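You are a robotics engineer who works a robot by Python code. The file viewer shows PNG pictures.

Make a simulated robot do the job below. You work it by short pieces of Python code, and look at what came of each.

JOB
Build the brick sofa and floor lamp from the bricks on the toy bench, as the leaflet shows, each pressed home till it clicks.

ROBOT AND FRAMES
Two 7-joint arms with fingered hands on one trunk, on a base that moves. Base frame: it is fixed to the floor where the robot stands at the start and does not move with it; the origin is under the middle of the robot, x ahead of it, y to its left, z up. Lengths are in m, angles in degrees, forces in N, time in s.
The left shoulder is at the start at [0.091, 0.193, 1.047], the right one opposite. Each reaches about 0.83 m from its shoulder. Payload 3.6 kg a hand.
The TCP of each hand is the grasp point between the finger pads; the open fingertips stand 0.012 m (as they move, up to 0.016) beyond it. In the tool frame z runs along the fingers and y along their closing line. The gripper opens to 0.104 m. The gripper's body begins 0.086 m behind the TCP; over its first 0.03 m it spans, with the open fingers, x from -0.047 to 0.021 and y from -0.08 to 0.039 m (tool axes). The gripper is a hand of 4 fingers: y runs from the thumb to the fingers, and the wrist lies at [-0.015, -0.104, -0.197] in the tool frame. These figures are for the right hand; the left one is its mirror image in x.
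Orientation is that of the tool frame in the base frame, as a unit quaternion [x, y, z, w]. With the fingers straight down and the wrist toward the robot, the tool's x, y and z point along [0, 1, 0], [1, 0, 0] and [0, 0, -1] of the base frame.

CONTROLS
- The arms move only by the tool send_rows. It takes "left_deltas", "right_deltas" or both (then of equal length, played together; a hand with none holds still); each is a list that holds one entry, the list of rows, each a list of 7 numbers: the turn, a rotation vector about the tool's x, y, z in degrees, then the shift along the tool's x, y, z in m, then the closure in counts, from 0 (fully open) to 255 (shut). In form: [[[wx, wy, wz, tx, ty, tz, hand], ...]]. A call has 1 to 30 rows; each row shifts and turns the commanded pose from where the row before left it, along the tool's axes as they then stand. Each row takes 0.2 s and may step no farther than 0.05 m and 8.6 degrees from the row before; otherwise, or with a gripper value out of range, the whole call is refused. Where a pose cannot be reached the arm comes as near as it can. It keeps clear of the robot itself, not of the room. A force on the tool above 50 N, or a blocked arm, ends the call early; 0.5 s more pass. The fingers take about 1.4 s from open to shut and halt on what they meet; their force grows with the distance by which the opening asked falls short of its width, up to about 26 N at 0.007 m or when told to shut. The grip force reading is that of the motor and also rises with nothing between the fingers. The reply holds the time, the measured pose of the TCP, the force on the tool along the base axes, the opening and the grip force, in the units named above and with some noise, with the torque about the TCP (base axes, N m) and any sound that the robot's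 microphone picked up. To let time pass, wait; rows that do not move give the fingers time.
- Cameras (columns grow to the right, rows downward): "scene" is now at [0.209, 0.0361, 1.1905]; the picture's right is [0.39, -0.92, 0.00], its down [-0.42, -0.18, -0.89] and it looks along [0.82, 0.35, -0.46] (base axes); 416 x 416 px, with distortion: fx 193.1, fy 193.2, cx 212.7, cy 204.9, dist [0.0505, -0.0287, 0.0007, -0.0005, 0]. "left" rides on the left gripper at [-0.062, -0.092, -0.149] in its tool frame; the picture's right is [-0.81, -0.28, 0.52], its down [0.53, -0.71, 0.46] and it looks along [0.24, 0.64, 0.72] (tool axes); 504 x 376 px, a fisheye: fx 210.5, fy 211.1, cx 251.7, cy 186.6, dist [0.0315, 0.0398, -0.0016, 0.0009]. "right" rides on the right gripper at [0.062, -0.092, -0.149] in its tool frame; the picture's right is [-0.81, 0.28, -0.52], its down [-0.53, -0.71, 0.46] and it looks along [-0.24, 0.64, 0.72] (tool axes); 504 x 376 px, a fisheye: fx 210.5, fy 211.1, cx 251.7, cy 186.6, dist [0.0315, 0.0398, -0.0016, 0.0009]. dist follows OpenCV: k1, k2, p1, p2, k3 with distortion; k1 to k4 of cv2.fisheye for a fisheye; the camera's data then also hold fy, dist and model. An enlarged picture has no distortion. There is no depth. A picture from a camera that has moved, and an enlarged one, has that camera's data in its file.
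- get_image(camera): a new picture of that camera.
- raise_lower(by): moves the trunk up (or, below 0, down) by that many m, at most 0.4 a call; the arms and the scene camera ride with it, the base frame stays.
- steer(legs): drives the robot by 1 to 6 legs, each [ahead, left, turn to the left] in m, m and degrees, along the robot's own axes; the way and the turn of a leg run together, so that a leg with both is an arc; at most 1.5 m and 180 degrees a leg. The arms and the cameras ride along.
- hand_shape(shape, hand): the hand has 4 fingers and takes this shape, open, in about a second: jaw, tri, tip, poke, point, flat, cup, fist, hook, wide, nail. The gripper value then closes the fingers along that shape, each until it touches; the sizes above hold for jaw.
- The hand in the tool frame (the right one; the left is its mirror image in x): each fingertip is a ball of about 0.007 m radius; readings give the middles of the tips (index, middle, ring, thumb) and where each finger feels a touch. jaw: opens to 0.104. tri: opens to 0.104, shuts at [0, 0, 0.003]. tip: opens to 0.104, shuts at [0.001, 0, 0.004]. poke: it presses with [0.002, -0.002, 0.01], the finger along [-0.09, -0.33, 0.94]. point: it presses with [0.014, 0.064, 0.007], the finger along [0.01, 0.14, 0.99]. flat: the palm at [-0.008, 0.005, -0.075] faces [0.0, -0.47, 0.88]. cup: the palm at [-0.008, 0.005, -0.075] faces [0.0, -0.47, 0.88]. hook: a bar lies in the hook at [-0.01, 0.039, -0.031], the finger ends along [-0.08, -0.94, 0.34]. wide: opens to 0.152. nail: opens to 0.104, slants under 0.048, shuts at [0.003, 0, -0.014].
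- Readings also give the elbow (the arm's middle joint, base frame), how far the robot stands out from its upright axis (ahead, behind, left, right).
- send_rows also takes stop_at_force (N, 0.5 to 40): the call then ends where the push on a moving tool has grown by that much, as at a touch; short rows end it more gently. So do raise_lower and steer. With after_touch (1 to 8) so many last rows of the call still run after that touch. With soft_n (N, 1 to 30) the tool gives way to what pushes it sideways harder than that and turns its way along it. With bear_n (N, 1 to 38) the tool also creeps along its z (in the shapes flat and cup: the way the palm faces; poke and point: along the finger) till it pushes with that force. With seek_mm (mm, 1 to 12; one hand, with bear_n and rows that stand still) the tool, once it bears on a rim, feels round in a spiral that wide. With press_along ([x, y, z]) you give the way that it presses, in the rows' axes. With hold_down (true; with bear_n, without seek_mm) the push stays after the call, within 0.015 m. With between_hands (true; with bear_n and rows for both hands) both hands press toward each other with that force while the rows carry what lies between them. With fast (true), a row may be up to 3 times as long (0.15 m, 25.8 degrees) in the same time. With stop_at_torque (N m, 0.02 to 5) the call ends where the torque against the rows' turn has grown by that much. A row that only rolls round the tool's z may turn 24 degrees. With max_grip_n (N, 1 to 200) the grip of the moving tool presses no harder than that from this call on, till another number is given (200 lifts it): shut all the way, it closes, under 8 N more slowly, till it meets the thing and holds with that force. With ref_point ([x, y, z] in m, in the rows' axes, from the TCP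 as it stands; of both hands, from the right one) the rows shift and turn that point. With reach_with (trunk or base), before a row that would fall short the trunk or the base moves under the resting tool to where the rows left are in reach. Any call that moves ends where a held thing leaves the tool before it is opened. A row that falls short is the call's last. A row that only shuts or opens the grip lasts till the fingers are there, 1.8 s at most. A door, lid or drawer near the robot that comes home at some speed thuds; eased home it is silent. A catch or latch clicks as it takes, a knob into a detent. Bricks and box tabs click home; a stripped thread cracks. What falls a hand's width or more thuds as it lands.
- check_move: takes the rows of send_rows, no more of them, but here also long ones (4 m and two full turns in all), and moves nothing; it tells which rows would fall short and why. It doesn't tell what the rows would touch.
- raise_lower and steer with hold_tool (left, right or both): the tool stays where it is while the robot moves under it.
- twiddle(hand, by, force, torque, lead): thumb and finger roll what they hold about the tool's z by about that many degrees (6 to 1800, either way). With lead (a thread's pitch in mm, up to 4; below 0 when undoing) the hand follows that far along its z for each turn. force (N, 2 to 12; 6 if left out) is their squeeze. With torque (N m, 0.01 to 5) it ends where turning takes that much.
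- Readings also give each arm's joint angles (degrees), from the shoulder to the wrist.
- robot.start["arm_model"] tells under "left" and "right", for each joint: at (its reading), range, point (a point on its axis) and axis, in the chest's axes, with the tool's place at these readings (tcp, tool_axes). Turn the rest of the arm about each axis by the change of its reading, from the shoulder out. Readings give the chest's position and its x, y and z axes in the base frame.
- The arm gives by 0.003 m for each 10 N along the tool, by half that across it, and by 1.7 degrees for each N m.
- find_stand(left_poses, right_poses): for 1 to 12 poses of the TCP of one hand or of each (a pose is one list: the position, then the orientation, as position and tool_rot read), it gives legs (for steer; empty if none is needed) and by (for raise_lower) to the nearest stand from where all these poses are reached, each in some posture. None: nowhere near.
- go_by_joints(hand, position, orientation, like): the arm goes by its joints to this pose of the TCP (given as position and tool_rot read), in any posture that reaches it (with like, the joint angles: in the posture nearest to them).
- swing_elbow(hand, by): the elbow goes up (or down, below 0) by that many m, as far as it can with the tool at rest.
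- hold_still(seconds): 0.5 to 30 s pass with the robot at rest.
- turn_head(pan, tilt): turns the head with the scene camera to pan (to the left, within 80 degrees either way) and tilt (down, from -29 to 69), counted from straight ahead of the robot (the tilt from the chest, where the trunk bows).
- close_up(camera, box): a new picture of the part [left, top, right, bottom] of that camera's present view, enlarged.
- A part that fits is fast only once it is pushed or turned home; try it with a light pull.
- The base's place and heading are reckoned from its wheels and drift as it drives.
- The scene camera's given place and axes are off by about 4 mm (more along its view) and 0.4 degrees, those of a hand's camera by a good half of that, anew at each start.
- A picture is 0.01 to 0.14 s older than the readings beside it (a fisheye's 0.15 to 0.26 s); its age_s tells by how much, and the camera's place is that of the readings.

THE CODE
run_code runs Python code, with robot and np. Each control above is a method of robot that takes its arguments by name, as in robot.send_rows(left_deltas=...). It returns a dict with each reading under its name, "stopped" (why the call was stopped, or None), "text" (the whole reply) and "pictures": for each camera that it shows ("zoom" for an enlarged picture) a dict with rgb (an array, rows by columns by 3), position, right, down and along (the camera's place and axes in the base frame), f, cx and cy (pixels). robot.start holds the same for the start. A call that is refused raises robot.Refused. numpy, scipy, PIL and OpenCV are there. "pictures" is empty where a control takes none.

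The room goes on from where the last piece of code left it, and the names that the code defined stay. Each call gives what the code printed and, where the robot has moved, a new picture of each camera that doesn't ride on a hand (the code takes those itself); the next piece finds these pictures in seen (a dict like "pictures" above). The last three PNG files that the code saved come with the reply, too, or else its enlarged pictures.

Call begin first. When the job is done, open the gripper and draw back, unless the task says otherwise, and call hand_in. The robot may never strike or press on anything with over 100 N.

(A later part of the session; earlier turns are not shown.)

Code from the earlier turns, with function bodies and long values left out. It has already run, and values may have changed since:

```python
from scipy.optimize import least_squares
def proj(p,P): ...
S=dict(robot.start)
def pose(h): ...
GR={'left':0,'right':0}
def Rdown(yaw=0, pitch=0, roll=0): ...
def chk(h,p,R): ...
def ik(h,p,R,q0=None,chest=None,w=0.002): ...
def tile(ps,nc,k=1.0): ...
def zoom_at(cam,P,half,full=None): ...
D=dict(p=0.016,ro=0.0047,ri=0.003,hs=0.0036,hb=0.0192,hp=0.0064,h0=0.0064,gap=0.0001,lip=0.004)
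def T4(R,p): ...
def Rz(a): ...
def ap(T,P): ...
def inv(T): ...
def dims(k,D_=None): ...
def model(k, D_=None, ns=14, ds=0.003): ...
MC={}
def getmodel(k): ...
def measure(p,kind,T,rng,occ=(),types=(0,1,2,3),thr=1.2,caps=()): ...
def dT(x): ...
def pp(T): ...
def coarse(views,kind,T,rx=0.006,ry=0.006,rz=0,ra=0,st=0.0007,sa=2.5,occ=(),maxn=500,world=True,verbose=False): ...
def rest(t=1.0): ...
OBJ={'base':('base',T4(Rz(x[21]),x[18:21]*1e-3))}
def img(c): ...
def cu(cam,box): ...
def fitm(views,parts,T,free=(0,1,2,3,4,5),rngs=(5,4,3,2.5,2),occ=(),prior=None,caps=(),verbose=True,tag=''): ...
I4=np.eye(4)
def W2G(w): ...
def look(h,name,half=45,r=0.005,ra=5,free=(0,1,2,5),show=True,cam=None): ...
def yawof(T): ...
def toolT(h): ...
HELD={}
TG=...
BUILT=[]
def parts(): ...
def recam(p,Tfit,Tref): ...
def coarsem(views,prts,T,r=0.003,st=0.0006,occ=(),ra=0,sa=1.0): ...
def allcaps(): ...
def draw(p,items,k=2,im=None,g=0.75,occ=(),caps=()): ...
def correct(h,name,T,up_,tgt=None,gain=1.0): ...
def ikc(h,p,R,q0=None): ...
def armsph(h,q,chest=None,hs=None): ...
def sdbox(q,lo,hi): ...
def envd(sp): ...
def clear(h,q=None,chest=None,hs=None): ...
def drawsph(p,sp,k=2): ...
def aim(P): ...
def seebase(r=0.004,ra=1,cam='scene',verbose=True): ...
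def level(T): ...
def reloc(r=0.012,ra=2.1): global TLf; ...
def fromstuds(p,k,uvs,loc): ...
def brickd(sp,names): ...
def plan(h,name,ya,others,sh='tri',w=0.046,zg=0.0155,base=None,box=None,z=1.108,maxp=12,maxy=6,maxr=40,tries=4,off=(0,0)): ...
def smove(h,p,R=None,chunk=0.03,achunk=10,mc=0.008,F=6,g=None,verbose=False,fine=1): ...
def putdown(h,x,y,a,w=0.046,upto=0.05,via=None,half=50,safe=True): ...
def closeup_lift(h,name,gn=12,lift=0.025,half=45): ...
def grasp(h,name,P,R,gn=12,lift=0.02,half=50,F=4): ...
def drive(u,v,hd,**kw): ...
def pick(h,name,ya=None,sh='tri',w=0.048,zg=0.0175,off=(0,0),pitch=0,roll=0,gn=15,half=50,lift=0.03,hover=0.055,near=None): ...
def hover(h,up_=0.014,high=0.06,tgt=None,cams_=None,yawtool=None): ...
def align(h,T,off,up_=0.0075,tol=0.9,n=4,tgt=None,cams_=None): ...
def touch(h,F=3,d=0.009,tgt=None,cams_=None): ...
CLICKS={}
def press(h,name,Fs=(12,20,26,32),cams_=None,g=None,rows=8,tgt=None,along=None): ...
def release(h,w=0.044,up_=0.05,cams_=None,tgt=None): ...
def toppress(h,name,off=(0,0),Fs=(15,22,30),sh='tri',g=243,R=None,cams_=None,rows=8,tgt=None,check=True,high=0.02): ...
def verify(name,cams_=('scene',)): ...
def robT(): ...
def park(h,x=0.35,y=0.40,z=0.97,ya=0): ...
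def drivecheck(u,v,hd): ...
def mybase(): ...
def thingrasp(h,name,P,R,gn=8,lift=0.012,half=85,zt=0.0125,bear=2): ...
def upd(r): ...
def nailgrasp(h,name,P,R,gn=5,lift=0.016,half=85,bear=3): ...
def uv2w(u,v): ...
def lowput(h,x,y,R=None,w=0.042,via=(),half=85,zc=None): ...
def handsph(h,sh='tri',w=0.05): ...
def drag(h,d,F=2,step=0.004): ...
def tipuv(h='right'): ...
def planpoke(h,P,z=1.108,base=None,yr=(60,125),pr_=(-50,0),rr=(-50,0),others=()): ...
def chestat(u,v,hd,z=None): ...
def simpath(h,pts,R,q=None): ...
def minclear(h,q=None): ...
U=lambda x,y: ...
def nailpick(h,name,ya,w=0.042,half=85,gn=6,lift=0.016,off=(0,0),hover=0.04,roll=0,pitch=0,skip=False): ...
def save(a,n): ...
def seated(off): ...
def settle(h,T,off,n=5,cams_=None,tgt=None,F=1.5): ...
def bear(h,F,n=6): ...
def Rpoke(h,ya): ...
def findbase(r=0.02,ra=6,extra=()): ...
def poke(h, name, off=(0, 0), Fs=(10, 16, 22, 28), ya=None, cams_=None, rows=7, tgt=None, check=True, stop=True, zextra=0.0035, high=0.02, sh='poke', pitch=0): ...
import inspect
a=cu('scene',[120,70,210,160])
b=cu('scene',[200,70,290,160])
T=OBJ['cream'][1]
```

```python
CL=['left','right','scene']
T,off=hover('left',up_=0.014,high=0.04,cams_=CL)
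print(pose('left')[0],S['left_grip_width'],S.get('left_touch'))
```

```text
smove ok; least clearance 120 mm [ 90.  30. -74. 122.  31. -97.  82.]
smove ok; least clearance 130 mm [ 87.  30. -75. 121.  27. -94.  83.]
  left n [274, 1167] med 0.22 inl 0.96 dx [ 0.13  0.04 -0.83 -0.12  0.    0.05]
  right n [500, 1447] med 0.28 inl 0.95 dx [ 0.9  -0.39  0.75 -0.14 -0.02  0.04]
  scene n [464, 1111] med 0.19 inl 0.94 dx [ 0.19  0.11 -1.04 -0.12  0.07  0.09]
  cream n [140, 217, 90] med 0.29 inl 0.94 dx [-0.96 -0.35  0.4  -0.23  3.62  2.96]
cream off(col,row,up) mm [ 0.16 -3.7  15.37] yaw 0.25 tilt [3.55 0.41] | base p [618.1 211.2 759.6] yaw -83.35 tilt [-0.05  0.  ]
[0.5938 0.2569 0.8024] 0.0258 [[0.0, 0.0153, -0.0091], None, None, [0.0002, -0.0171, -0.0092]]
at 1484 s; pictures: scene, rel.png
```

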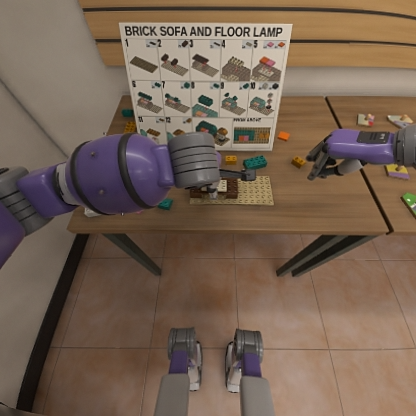

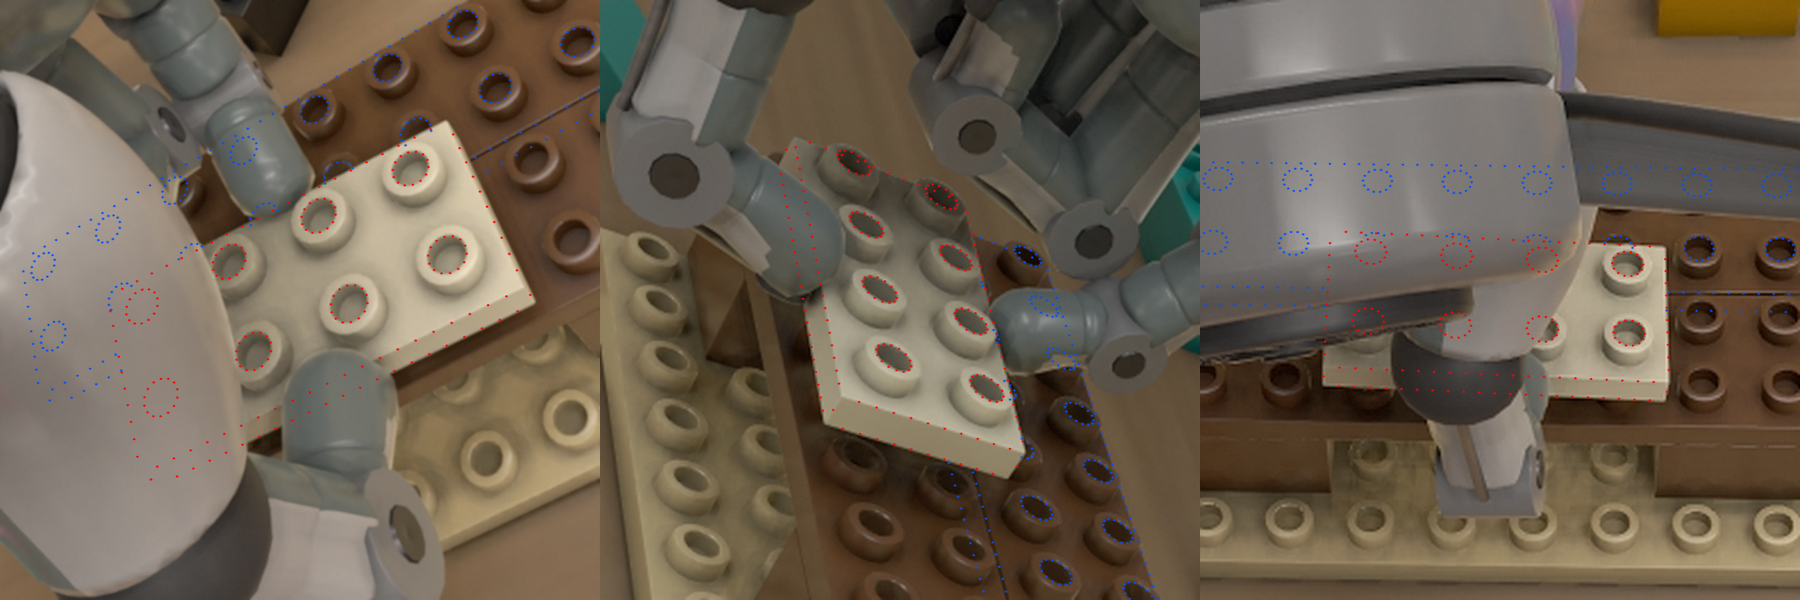

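```python
CL=['left','right']
T,off=align('left',T,off,up_=0.0085,tol=0.6,cams_=CL)
```

```text
asked [ 3.73  0.31 -6.88] got [ 3.3  0.5 -7.4] rot asked [-3.49 -0.81 -0.26] got [-3.36 -0.87 -0.26]
cream off(col,row,up) mm [-0.53  0.73  8.66] yaw -0.25 tilt [ 0.43 -0.26] | base p [618.1 211.9 759.3] yaw -83.40 tilt [-0.06  0.  ]
  asked [-0.66 -0.65 -0.15] got [ 0.1 -0.2  0.1] rot asked [-0.46  0.2   0.25] got [-0.48 -0.16  0.42]
cream off(col,row,up) mm [-0.43  0.74  8.63] yaw 0.24 tilt [-0.06 -0.27] | base p [618.2 211.9 759.4] yaw -83.41 tilt [-0.07  0.03]
  asked [-0.71 -0.51 -0.13] got [ 0.4 -0.7  0.4] rot asked [ 0.03  0.28 -0.24] got [-0.04  0.65 -0.05]
cream off(col,row,up) mm [-0.43 -0.37  8.6 ] yaw 0.22 tilt [0.02 0.17] | base p [618.3 211.8 759.4] yaw -83.34 tilt [-0.08 -0.03]
at 1505 s; pictures: scene, rel.png
```

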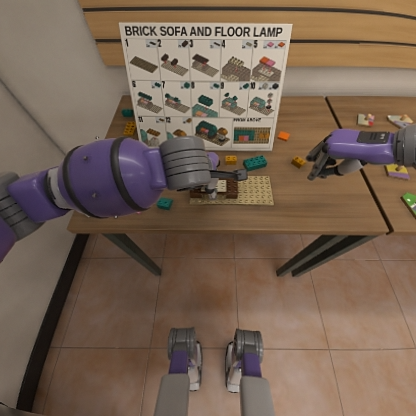

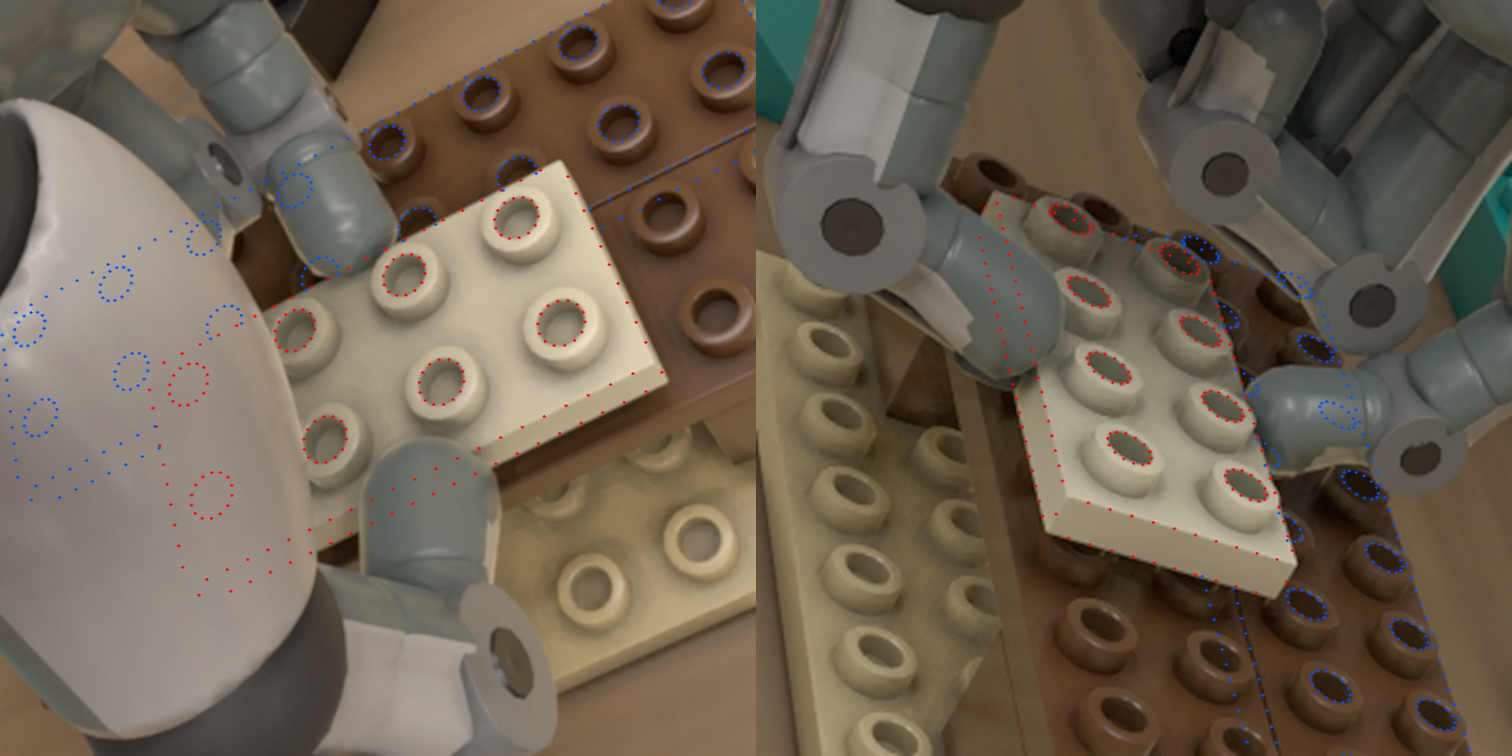

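```python
T,off=touch('left',F=2,d=0.008,cams_=CL)
print(S.get('left_touch'),S['left_grip_width'])
```

```text
touch True [-0.33, -0.02, 0.32] None
cream off(col,row,up) mm [-0.23 -1.07  4.21] yaw 0.32 tilt [ 0.05 -0.15] | base p [617.4 211.4 760.2] yaw -83.41 tilt [-0.11 -0.04]
[[-0.0002, 0.0156, -0.0091], None, None, [-0.0006, -0.0162, -0.0083]] 0.0258
at 1513 s; pictures: scene, rel.png
```

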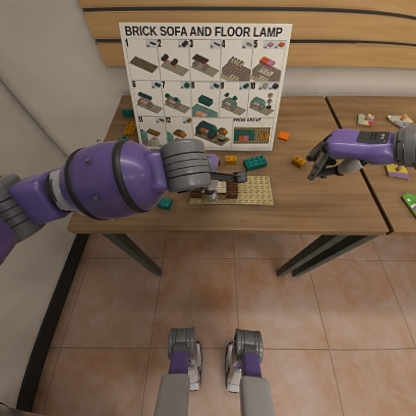

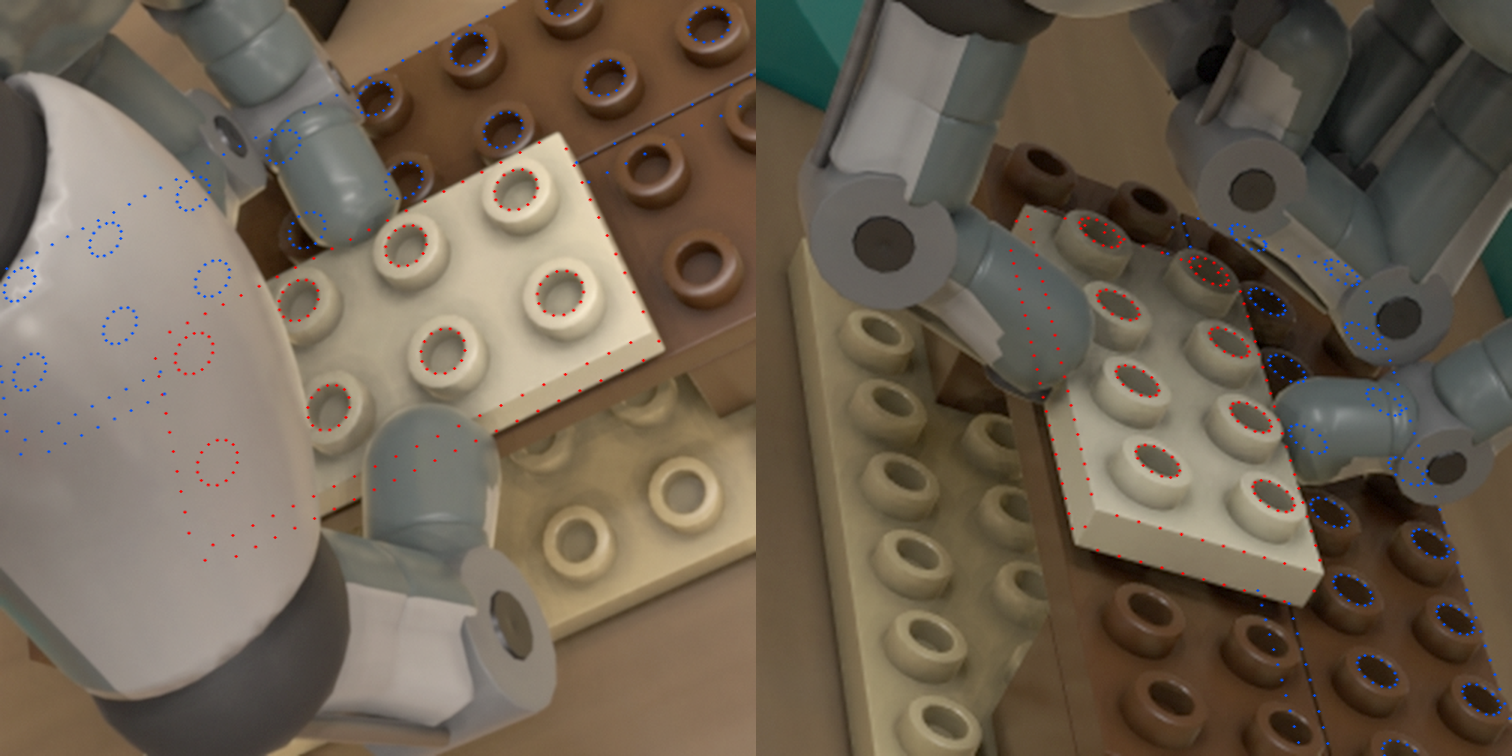

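```python
T,off=settle('left',T,off,n=3,cams_=CL,F=1.2)
print(S.get('left_touch'),S['left_grip_width'])
```

```text
slide [ 0.87 -0.08  0.  ] turn -0.3 [0.15, -0.45, 1.5] None
cream off(col,row,up) mm [0.02 0.11 3.62] yaw 0.06 tilt [ 0.15 -0.18] | base p [616.6 211.5 759.9] yaw -83.54 tilt [-0.05 -0.1 ]
[[-0.0004, 0.0147, -0.0089], None, None, [0.0013, -0.0175, -0.0085]] 0.0252
at 1521 s; pictures: scene, rel.png
```

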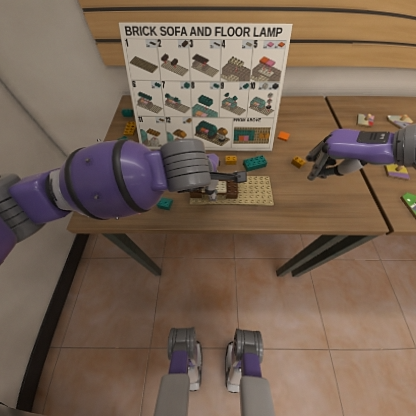

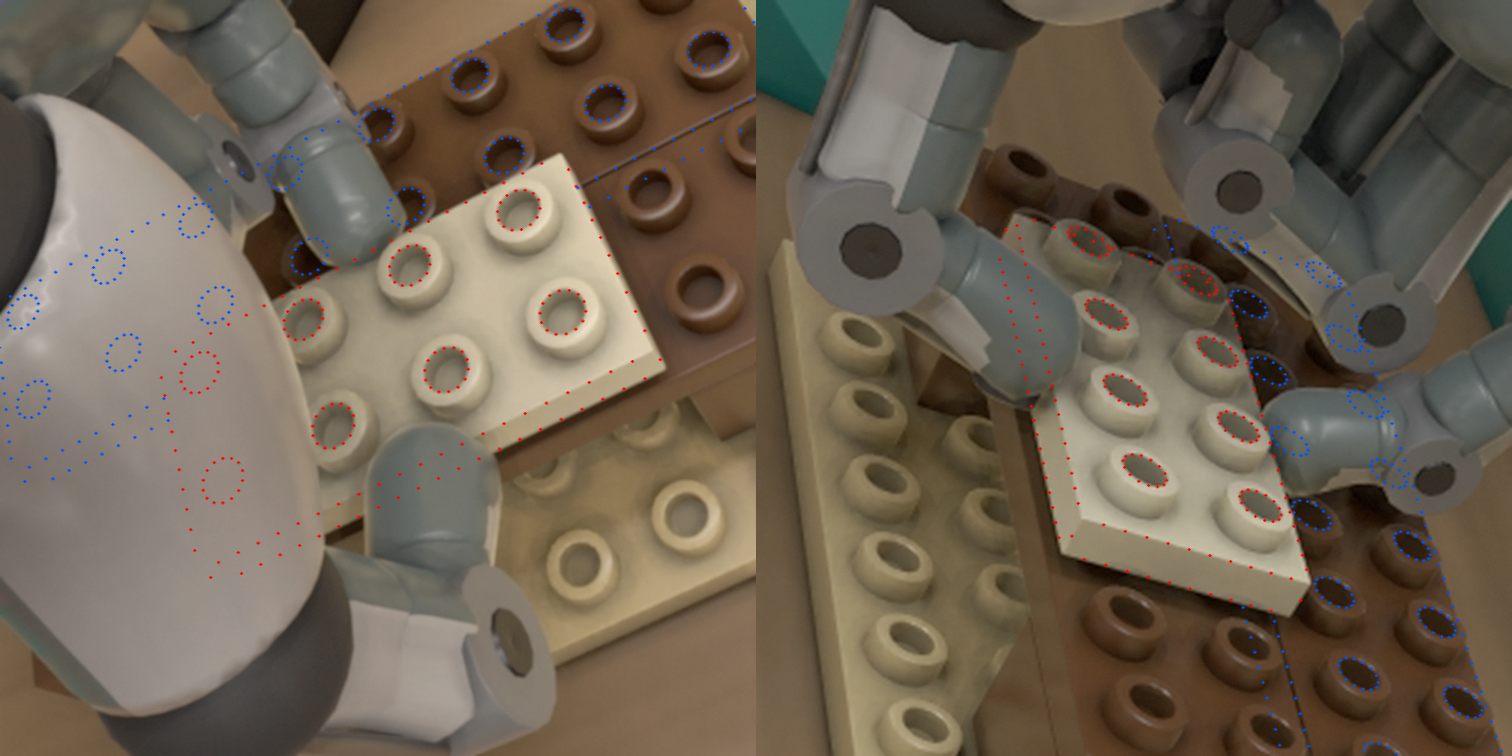

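```python
print(GR['left'],W2G(0.034))
T,off=release('left',w=0.034,cams_=['left','right','scene'])
```

```text
255 172
None None
cream off(col,row,up) mm [0.   0.05 3.54] yaw -0.00 tilt [ 0.05 -0.27] | base p [616.8 211.6 760.7] yaw -83.41 tilt [0.04 0.07]
at 1534 s; pictures: scene, rel.png
```

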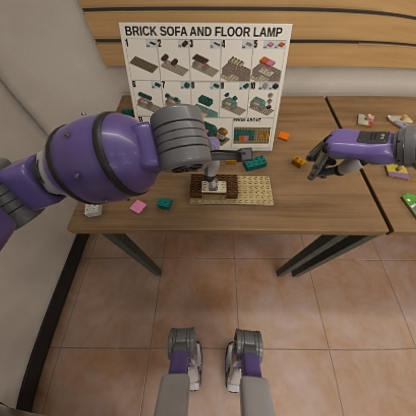

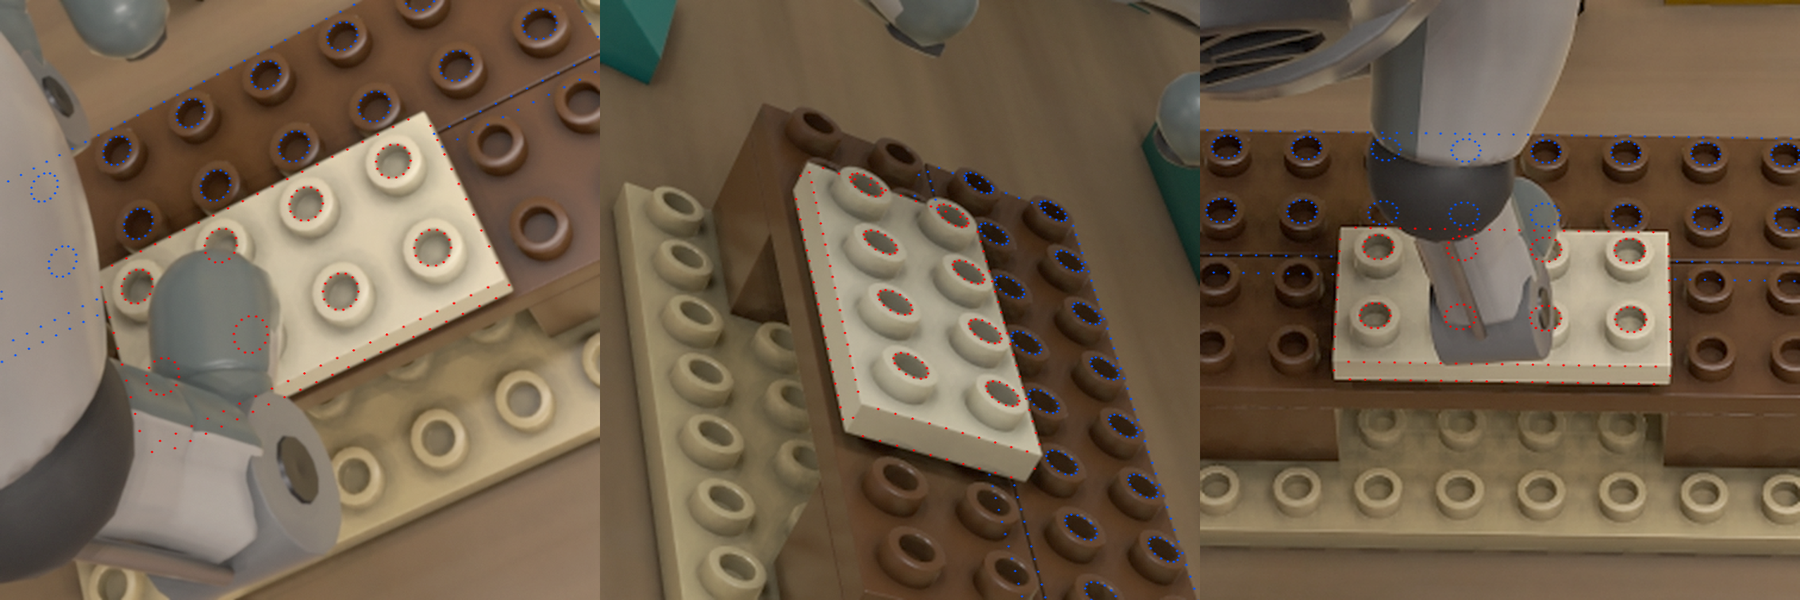

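```python
out=poke('left','cream',sh='tip',ya=7,cams_=['scene','left','right'],Fs=(10,16,22,28))
print(CLICKS)
```

```text
smove ok; least clearance 153 mm [  93.   27.  -75.  122.   31. -101.   81.]
  finger off [-0.  -2.1  0. ]
  finger off [ 1.7 -0.5  0. ]
  finger off [-0.4  0.8  0. ]
touch True [ 1.2 -2.1 -3.6] None
bear 10 dz -1.9 [-1.07, 0.7, 8.53] None None 0.0
     [[-0.001, -0.0029, 0.0006], None, None, [0.004, 0.0016, 0.001]]
bear 16 dz -0.7 [-2.07, 1.8, 14.65] None None 0.0
     [[-0.0023, -0.0036, 0.0019], None, None, [0.0052, 0.0009, 0.0014]]
bear 22 dz -1.4 [-2.23, 2.35, 19.71] click None 0.0
     [[-0.0017, -0.0039, 0.0019], None, None, [0.0061, 0.0015, 0.0011]]
bear 4 dz -1.0 [-0.72, 1.15, 7.12] None None 0.0
  base moved [ 0.7 -0.8  0. ] turned -0.1
cream off(col,row,up) mm [0.03 0.06 0.15] yaw 0.05 tilt [0.03 0.17] | base p [617.5 210.7 759.7] yaw -83.44 tilt [-0.02 -0.07]
{'brownB': [('click', 22)], 'bplateA': [('click', 12)], 'bplateB': [('click', 22)], 'cream': [('click', 22)]}
at 1581 s; pictures: scene, base.png, rel.png
```

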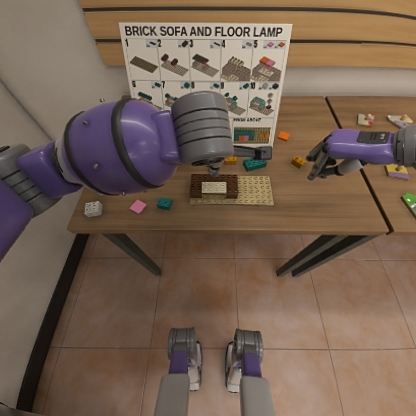

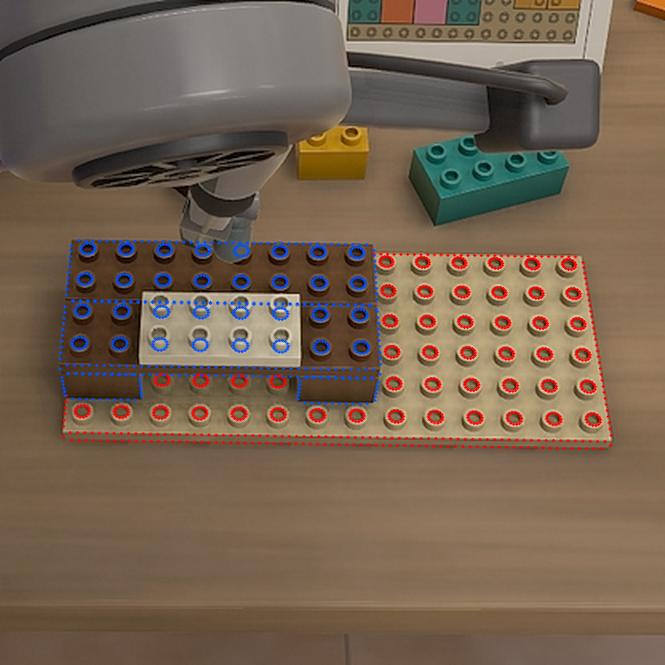

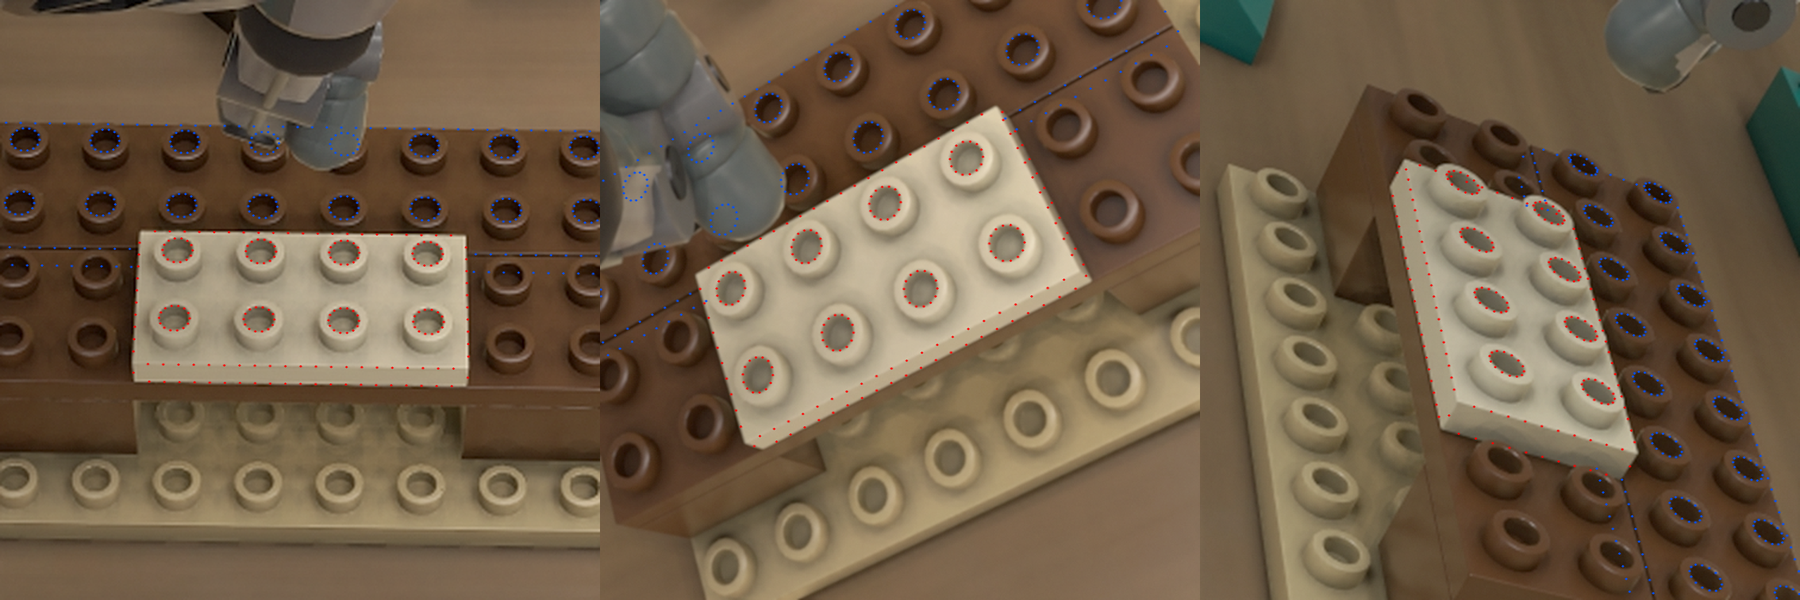

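```python
BUILT.append('cream')
T=OBJ['pink'][1]
for ya in(-23,-113,67):
  for pit in (0,-10):
    q,e1,e2=ik('left',ap(T,[0,0,0.012]),Rdown(ya,pit));print(ya,pit,np.round(q),round(e1,4),round(e2,2),minclear('left',q))
print(chk('left',ap(T,[0,0,0.08]),Rdown(-23)))
print(S['left_joint angles'],S['left_tips'] if 'left_tips' in S else [k for k in S if k.startswith('left')])
```

```text
-23 0 [ 84.  76. -79. 129.  43. -44.  38.] 0.0 0.01 (0.1, 'table', 13)
-23 -10 [ 81.  80. -84. 131.  24. -32.  52.] 0.0 0.01 (0.0873, 'table', 13)
-113 0 [ 71.  51. -43.  95.  98. -93. -86.] 0.0 0.01 (0.1, 'table', 13)
-113 -10 [ 70.  49. -42.  87. 106. -96. -92.] 0.0 0.01 (0.0873, 'table', 13)
67 0 [  98.   48.  -92.  126.   41. -112.  138.] 0.0 0.01 (0.1, 'table', 13)
67 -10 [ 114.   39. -116.  125.   45. -112.  154.] 0.0 0.01 (0.0873, 'table', 13)
every row is in reach
left fingertips at the last pose, as now bent (base frame): [[0.525, 0.449, 0.84], [0.53, 0.459, 0.889], [0.534, 0.475, 0.897], [0.535, 0.455, 0.841]]
[93.1, 26.0, -72.0, 122.6, 31.4, -104.0, 80.0] ['left_position', 'left_tool_rot', 'left_contact_force', 'left_wrist_torque', 'left_grip_width', 'left_grasp_force', 'left_shape', 'left_fingertips', 'left_joint angles', 'left_elbow', "left joints allow a turn about the tool's z of", 'left_mean force', 'left hand out of reach, approached as far as the arm can']
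at 1583 s; pictures: scene
```

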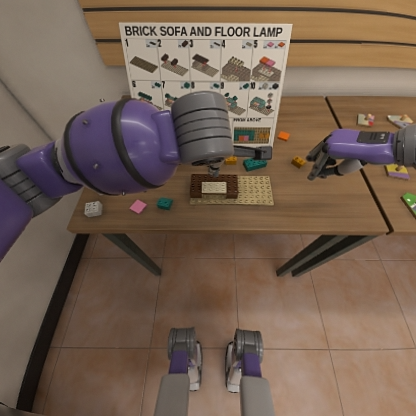

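```python
v=nailpick('left','pink',-23,w=0.042,half=50)
```

```text
smove ok; least clearance 164 mm [ 86.  79. -65. 136.  58. -54.  33.]
smove ok; least clearance 127 mm [ 79.  77. -68. 132.  48. -48.  35.]
coarse 0.83 0.0 [ 0.  0. -0.]
  pink n [51] med 0.12 inl 0.98 dx [-0.52 -0.28  0.52  0.05]
pink p [529.  449.7 760.5] yaw -22.61 tilt [0. 0.]
smove ok; least clearance 89 mm [ 74.  75. -70. 128.  42. -45.  37.]
coarse 0.76 -0.0 [ 0.  -0.8 -0. ]
  pink n [47] med 0.13 inl 1.00 dx [-0.3  -0.18  1.23  0.15]
pink p [528.3 448.9 761.2] yaw -22.46 tilt [0. 0.]
  err [-1.  -1.1 -8.8]
coarse 0.82 -0.0 [ 0.8  0.8 -0. ]
  pink n [42] med 0.13 inl 0.98 dx [-0.23 -0.09 -0.07 -0.13]
pink p [529.1 449.4 761.1] yaw -22.59 tilt [0. 0.]
  err [-1.6  1.8 -7.1]
coarse 0.78 -0.0 [-1.6 -0.8 -0. ]
  pink n [45] med 0.09 inl 0.98 dx [ 0.4   0.57 -1.38  0.1 ]
pink p [527.9 449.6 759.7] yaw -22.49 tilt [0. 0.]
  err [-0.2  0.9 -8.6]
touch True [[-0.0047, 0.025, -0.0057], None, None, None]
[-0.08, -0.54, 2.26] [[-0.0055, 0.0238, -0.007], None, None, None]
width 0.0268 force 5.7 [[-0.0016, 0.0151, -0.0104], None, None, [-0.0005, -0.0172, -0.0099]] ['stops so far: 3']
lifted: width 0.0262 5.6 [[-0.0005, 0.0148, -0.0097], None, None, [-0.0004, -0.0177, -0.0106]] ['stops so far: 3']
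coarse 0.48 -2.5 [ 0.   0.  -2.4]
  pink n [31] med 0.12 inl 0.97 dx [-2.42 -1.06  4.5   5.07  1.05  1.87]
pink p [525.7 449.6 774.1] yaw -22.98 tilt [-1.   -4.99] in tool [-1.2 -2.2 -8.1]
at 1632 s; pictures: scene, look.png
```

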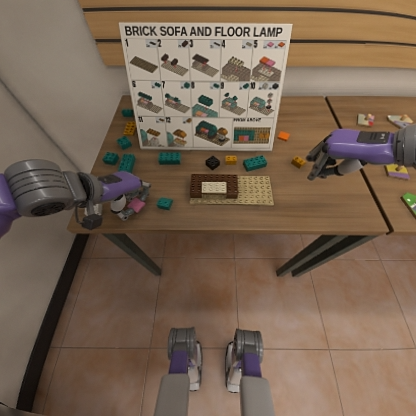

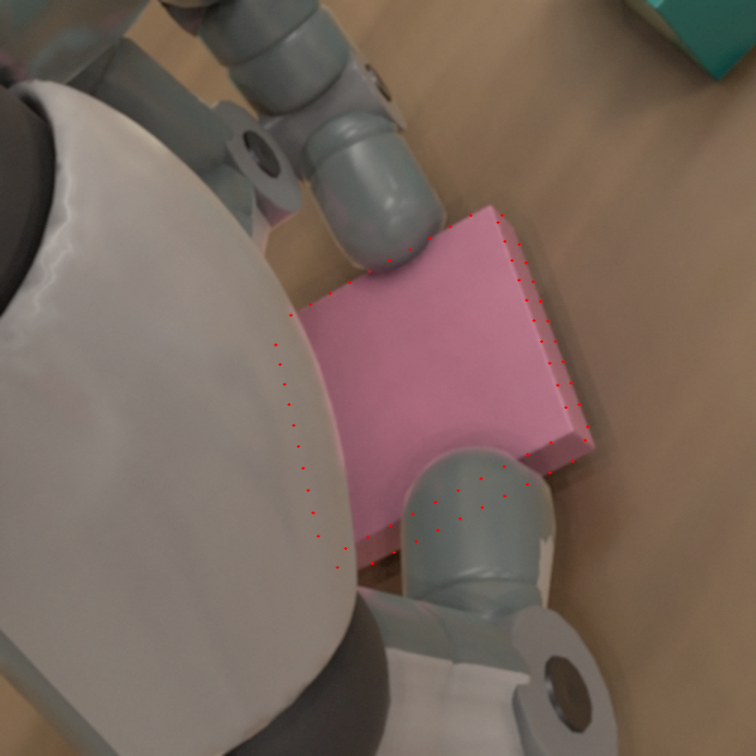

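```python
name='pink';Hh=HELD['left'][1].copy()
Tf=T4(pose('left')[1].T@Rz(-22.5),[-0.001,-0.0005,-0.0045]);HELD['left']=(name,Tf)
CL=['left','right','scene']
T,off=hover('left',up_=0.014,high=0.035,cams_=CL)
print(inv(toolT('left'))@T)
```

```text
smove ok; least clearance 131 mm [  88.   23.  -72.  120.   25. -103.   78.]
smove ok; least clearance 123 mm [  86.   24.  -73.  119.   23. -100.   78.]
  left n [351, 1218] med 0.24 inl 0.97 dx [ 0.1   0.18 -0.21  0.08 -0.02 -0.02]
  right n [554, 1496] med 0.30 inl 0.94 dx [ 1.51 -1.03  1.38  0.04 -0.08 -0.  ]
  scene n [499, 1124] med 0.21 inl 0.94 dx [-0.25  0.12 -0.35 -0.01 -0.01  0.04]
  pink n [26, 30, 4] med 0.26 inl 0.80 dx [ 0.33  0.48  1.25  5.67 -3.17 -2.33]
pink off(col,row,up) mm [-2.54  0.58 13.42] yaw 0.19 tilt [ 6.  -2.9] | base p [618.4 211.7 759.4] yaw -83.45 tilt [-0.1  -0.06]
[[ 0.0017  0.9949 -0.1012  0.0023]
 [ 0.9987 -0.0069 -0.0511  0.0012]
 [-0.0515 -0.101  -0.9935 -0.0044]
 [ 0.      0.      0.      1.    ]]
at 1657 s; pictures: scene, rel.png
```

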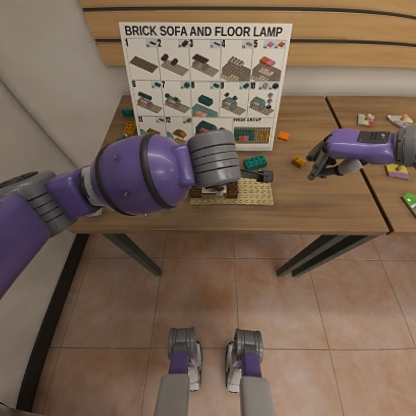

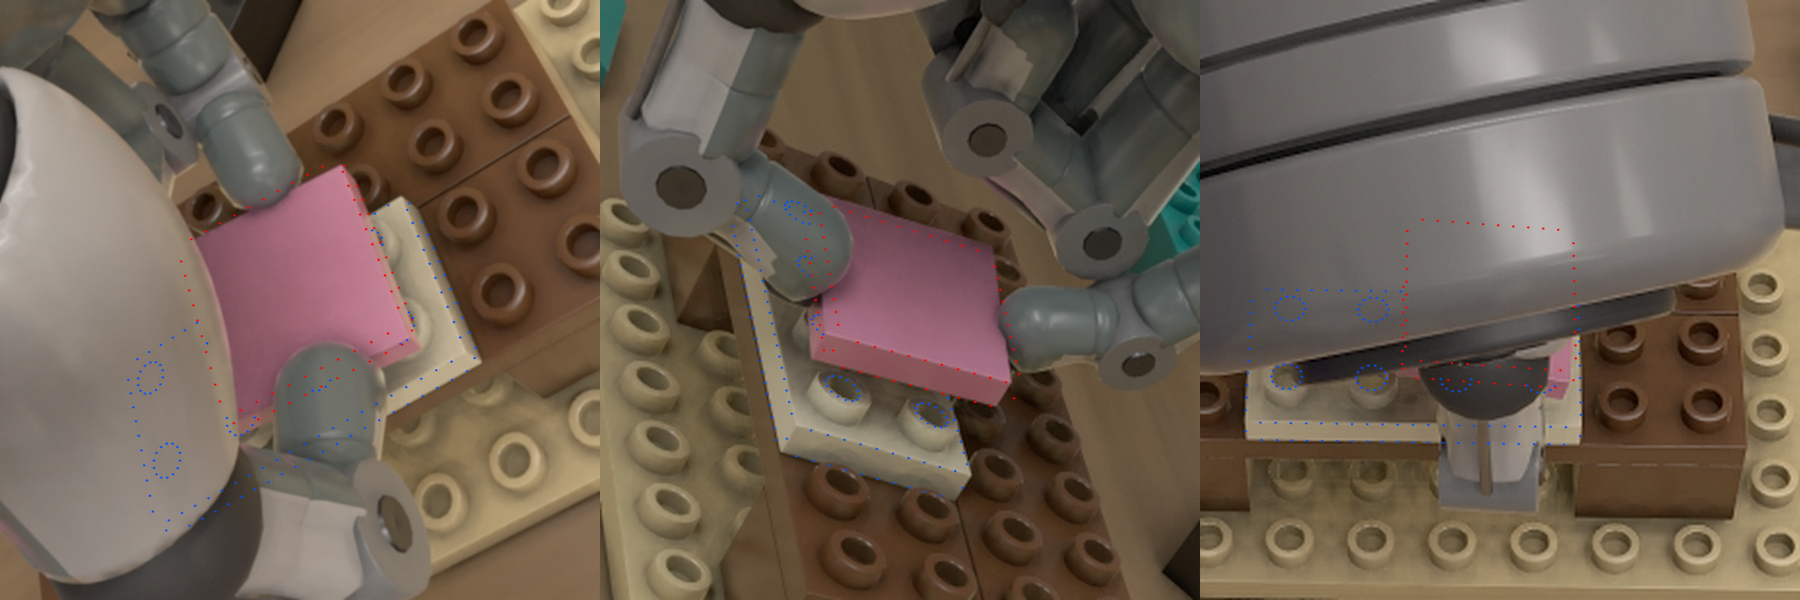

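```python
MC[('tile',tuple(D.values()))]=model('tile',ds=0.001)
MC[('slope',tuple(D.values()))]=model('slope',ds=0.002)
def fscore(vs,k,T,occ,caps):
    s=0;n=0
    for p in vs:
        i,u,nn,w=measure(p,k,T,2.0,occ,caps=caps)
        if len(i): 
            r=((proj(p,ap(T,getmodel(k)[0][i]))-u)*nn).sum(1);s+=(w*np.exp(-0.5*(r/0.7)**2)).sum();n+=len(i)
    return s
def multifit(vs,k,T,occ,caps,n=14,sp=0.0012,sa=3,free=(0,1,2,3,4,5),verbose=False):
    rg=np.random.default_rng(1);res=[];best=T
    for i in range(n):
        y=np.zeros(6)
        if i: y[:3]=rg.normal(0,sp,3);y[3:5]=np.radians(rg.normal(0,sa,2));y[5]=np.radians(rg.normal(0,1))
        m=np.zeros(6);m[list(free)]=1
        Tf=fitm(vs,[(k,I4)],best@dT(y*m),free=free,occ=occ,caps=caps,verbose=False,rngs=(7,5,4,3,2));res.append((fscore(vs,k,Tf,occ,caps),Tf));best=max(res,key=lambda a:a[0])[1]
    if verbose: print('scores',np.round([a[0] for a in res]))
    return best
def rel(name,cams_,T0,tgt=None,r=0.003,rb=0.003,verbose=True,free=(0,1,2,3,4,5),ra=0):
    global LASTV
    Tb=OBJ['base'][1];k=OBJ[name][0];Tt=Tb@(TG[name] if tgt is None else tgt);vs=[];ims=[];caps=allcaps();Tref=None;main=[]
    for cam in cams_:
        full=img(cam);dist=np.linalg.norm(full['position']-Tt[:3,3]);hf=float(np.clip(full['f']*(0.048 if k not in('tile','b22','slope') else 0.04)/dist,20,60))
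        if k=='p28': hf*=1.5
        v=zoom_at(cam,ap(T0,[0,0,0.005]),hf,full);v2=zoom_at(cam,0.5*(Tt[:3,3]+Tb[:3,3]),min(full['f']*0.1/dist,90),full)
        Tf=coarsem([v2],parts(),Tb,rb,occ=[(k,T0)],ra=ra)
        Tf=fitm([v,v2],parts(),Tf,occ=[(k,T0)],caps=caps,prior=[0,0,0.5,10,10,0],tag=cam,verbose=verbose,rngs=(4,3,2.5,2))
        if Tref is None: Tref=Tf
        vs.append(recam(v,Tf,Tref))
    OBJ['base']=('base',Tref);occ=[(k2,Tref@T2) for k2,T2 in parts()[1:]]
    T=coarse(vs,k,T0,r,r,0.002,2.5,st=0.0007,occ=occ) if r else T0
    T=fitm(vs,[(k,I4)],T,free=free,occ=occ,caps=caps,tag=name,verbose=verbose,rngs=(6,5,4,3,2.5,2))
    if k in('tile','slope'): T=multifit(vs,k,T,occ,caps,n=14 if k=='tile' else 6,free=free,verbose=verbose)
    OBJ[name]=(k,T);LASTV=vs
    E=inv(Tref@(TG[name] if tgt is None else tgt))@T;Eb=inv(Tref)@T;off=(Eb[:3,3]-(TG[name] if tgt is None else tgt)[:3,3])*1e3
    print(name,'off(col,row,up) mm',off.round(2),'yaw %.2f'%((yawof(E)+45)%90-45),'tilt',np.degrees(Eb[:2,2]).round(2),'| base',pp(Tref))
    save(tile([draw(v,[(k,T)]+([('base',Tref)] if not BUILT else [(OBJ[BUILT[-1]][0],Tref@TG[BUILT[-1]])]),756/v['rgb'].shape[0]) for v in vs],len(vs)),'rel.png')
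    return T,off
import time;t0=time.time()
CL=['left','right']
T,off=rel('pink',CL,T,r=0.002);print(time.time()-t0)
```

```text
left n [233, 1220] med 0.21 inl 0.97 dx [-0.   -0.02  0.02  0.   -0.06 -0.02]
  right n [488, 1490] med 0.27 inl 0.94 dx [ 2.36 -1.32  1.85 -0.06 -0.08  0.02]
  pink n [94, 135] med 0.26 inl 0.97 dx [-0.45  0.14  1.06  3.87  0.06  0.85]
scores [148. 112. 148. 154. 154.  37.  57. 128. 136. 148. 105. 148. 154. 154.]
pink off(col,row,up) mm [-1.27 -1.26 14.57] yaw -1.26 tilt [ 9.75 -2.61] | base p [618.4 211.7 759.5] yaw -83.47 tilt [-0.11 -0.  ]
18.728090524673462
at 1662 s; pictures: rel.png
```

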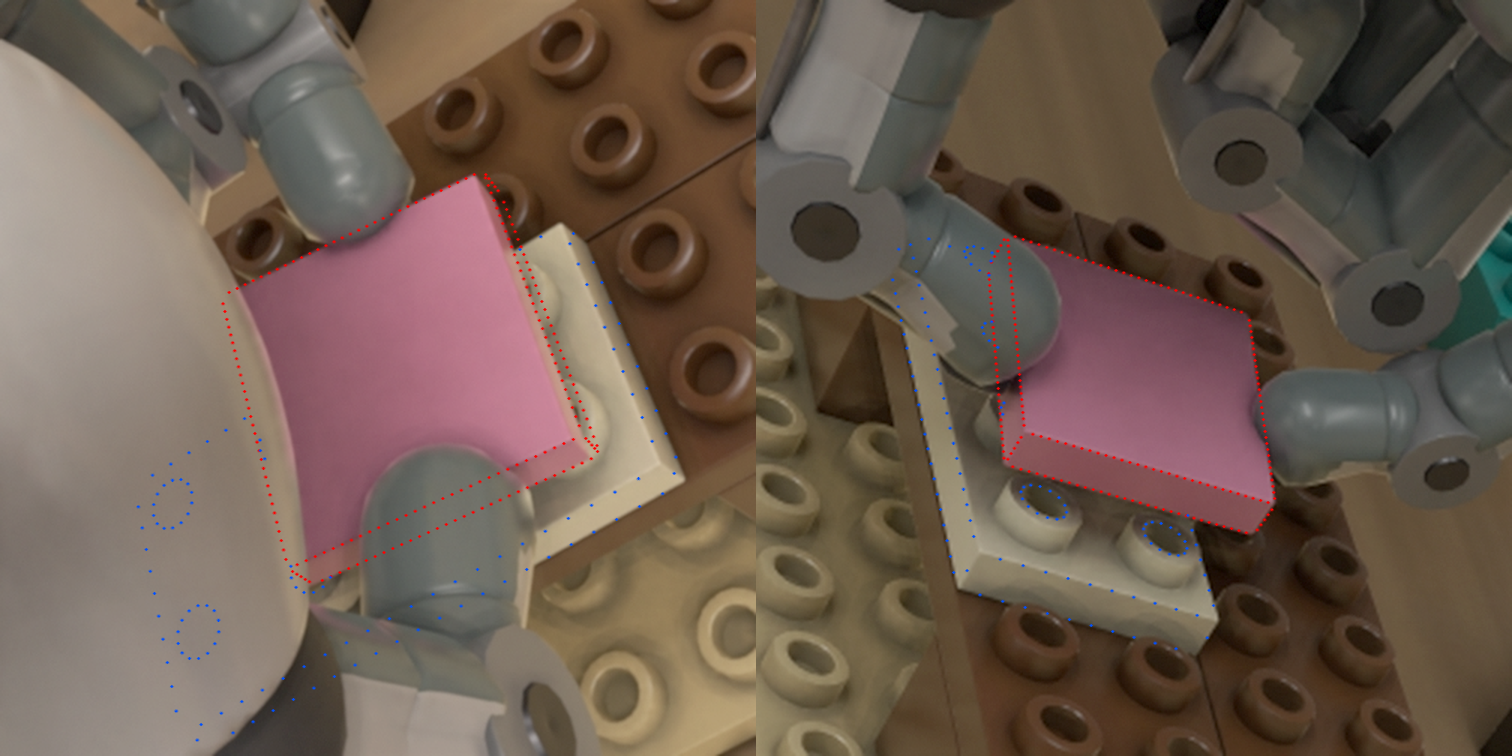

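```python
def fromcorners(vs,T0,obs,scale=756):
    # obs: (view index, (sx,sy,top) in build axes, (px,py))
    Tb=OBJ['base'][1];a,b,h=dims('tile');Ts=T4(Tb[:3,:3],T0[:3,3])
    def mk(x): return Ts@dT(np.r_[x[:3]*1e-3,np.radians(x[3:])])
    def f(x):
        T=mk(x);r=[]
        for j,c,px in obs:
            k=scale/vs[j]['rgb'].shape[0];u=proj(vs[j],ap(T,[c[0]*a,c[1]*b,c[2]*h]));r+=list((u+.5)*k-.5-np.array(px))
        return np.array(r)
    s=least_squares(f,np.zeros(6));print('res',s.fun.round(1));return mk(s.x)
T1=fromcorners(LASTV,T,[(0,(1,1,1),(474,175)),(0,(1,-1,1),(573,438)),(0,(1,-1,0),(593,457)),(1,(1,-1,1),(268,432)),(1,(1,1,1),(517,502)),(1,(-1,1,1),(492,316)),(1,(1,-1,0),(248,465)),(1,(1,1,0),(501,533))])
Tb=OBJ['base'][1];occ=[(k2,Tb@T2) for k2,T2 in parts()[1:]]
def rep(T,name):
    Eb=inv(OBJ['base'][1])@T;print(((Eb[:3,3]-TG[name][:3,3])*1e3).round(2),'yaw %.2f'%((yawof(Eb)+45)%90-45),np.degrees(Eb[:2,2]).round(2))
rep(T1,'pink')
T2=fitm(LASTV,[('tile',I4)],T1,occ=occ,caps=allcaps(),rngs=(3,2.5,2));rep(T2,'pink');print(fscore(LASTV,'tile',T2,occ,allcaps()),fscore(LASTV,'tile',T,occ,allcaps()))
save(tile([draw(v,[('tile',T2)],756/v['rgb'].shape[0]) for v in LASTV],2),'rel.png')
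```

```text
res [ 0.  -1.6  0.5  0.8 -1.1 -0.1 -0.5 -0.1  2.3  0.2 -0.9 -0.2  0.4  0.4 -2.6  0.1]
[-2.44 -0.56 13.58] yaw -1.02 [ 8.78 -3.53]
   n [94, 135] med 0.26 inl 0.97 dx [-0.19 -0.01  0.15 -0.62  1.11 -0.01]
[-2.6  -0.57 13.76] yaw -0.96 [ 9.89 -2.94]
147.60736776577784 153.98731795977756
at 1662 s; pictures: rel.png
```

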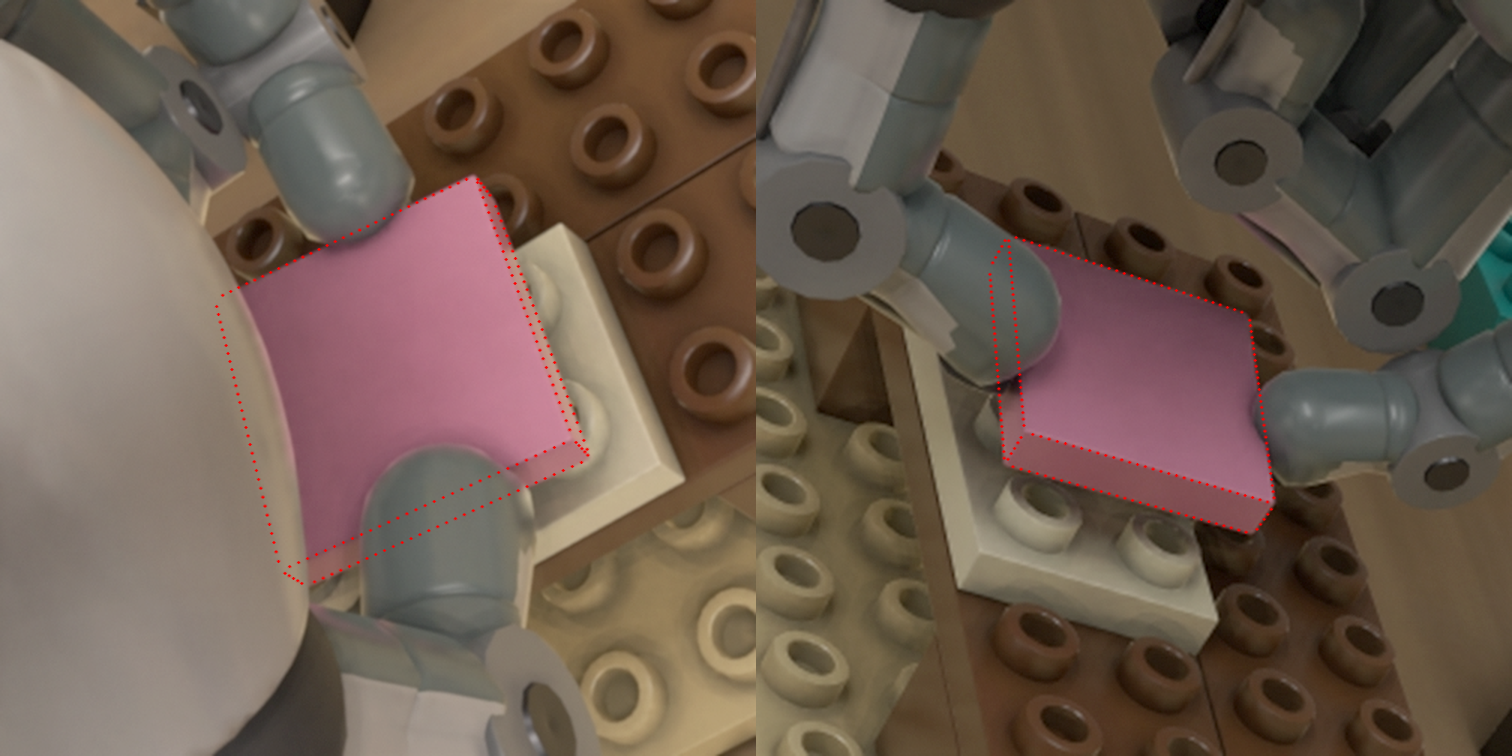

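```python
MULTI=False
src=inspect.getsource(rel).replace("if k in('tile','slope'): T=multifit","if MULTI and k in('tile','slope'): T=multifit").replace("rngs=(6,5,4,3,2.5,2))","rngs=(6,5,4,3,2.5,2) if k!='tile' else (4,3,3,2.5,2))")
exec(src,globals())
T=T2;OBJ['pink']=('tile',T)
correct('left','pink',T,0.009)
T,off=rel('pink',CL,toolT('left')@HELD['left'][1],r=0.002)
```

```text
Traceback (most recent call last):
  File "code152", line 5, in <module>
    correct('left','pink',T,0.009)
    ~~~~~~~^^^^^^^^^^^^^^^^^^^^^^^
  File "code45", line 14, in correct
    nudge(h,(p-p0)*gain,R@R0.T,n=max(1,int(np.linalg.norm(p-p0)/0.004)));rest(0.8)
    ~~~~~^^^^^^^^^^^^^^^^^^^^^^^^^^^^^^^^^^^^^^^^^^^^^^^^^^^^^^^^^^^^^^^
  File "code45", line 11, in nudge
    return send(h,mkrows(p0,R0,p0+np.array(dp),R1,g,n=n)+[[0,0,0,0,0,0,int(g)]]*hold,**kw)
  File "code10", line 5, in send
    r=upd(robot.send_rows(**{h+'_deltas':[rows[i:i+30]]},**kw));GR[h]=rows[min(i+29,len(rows)-1)][6]
          ~~~~~~~~~~~~~~~^^^^^^^^^^^^^^^^^^^^^^^^^^^^^^^^^^^^^
Refused: row 1 steps farther than a row can; nothing moved
at 1665 s; pictures: scene
```

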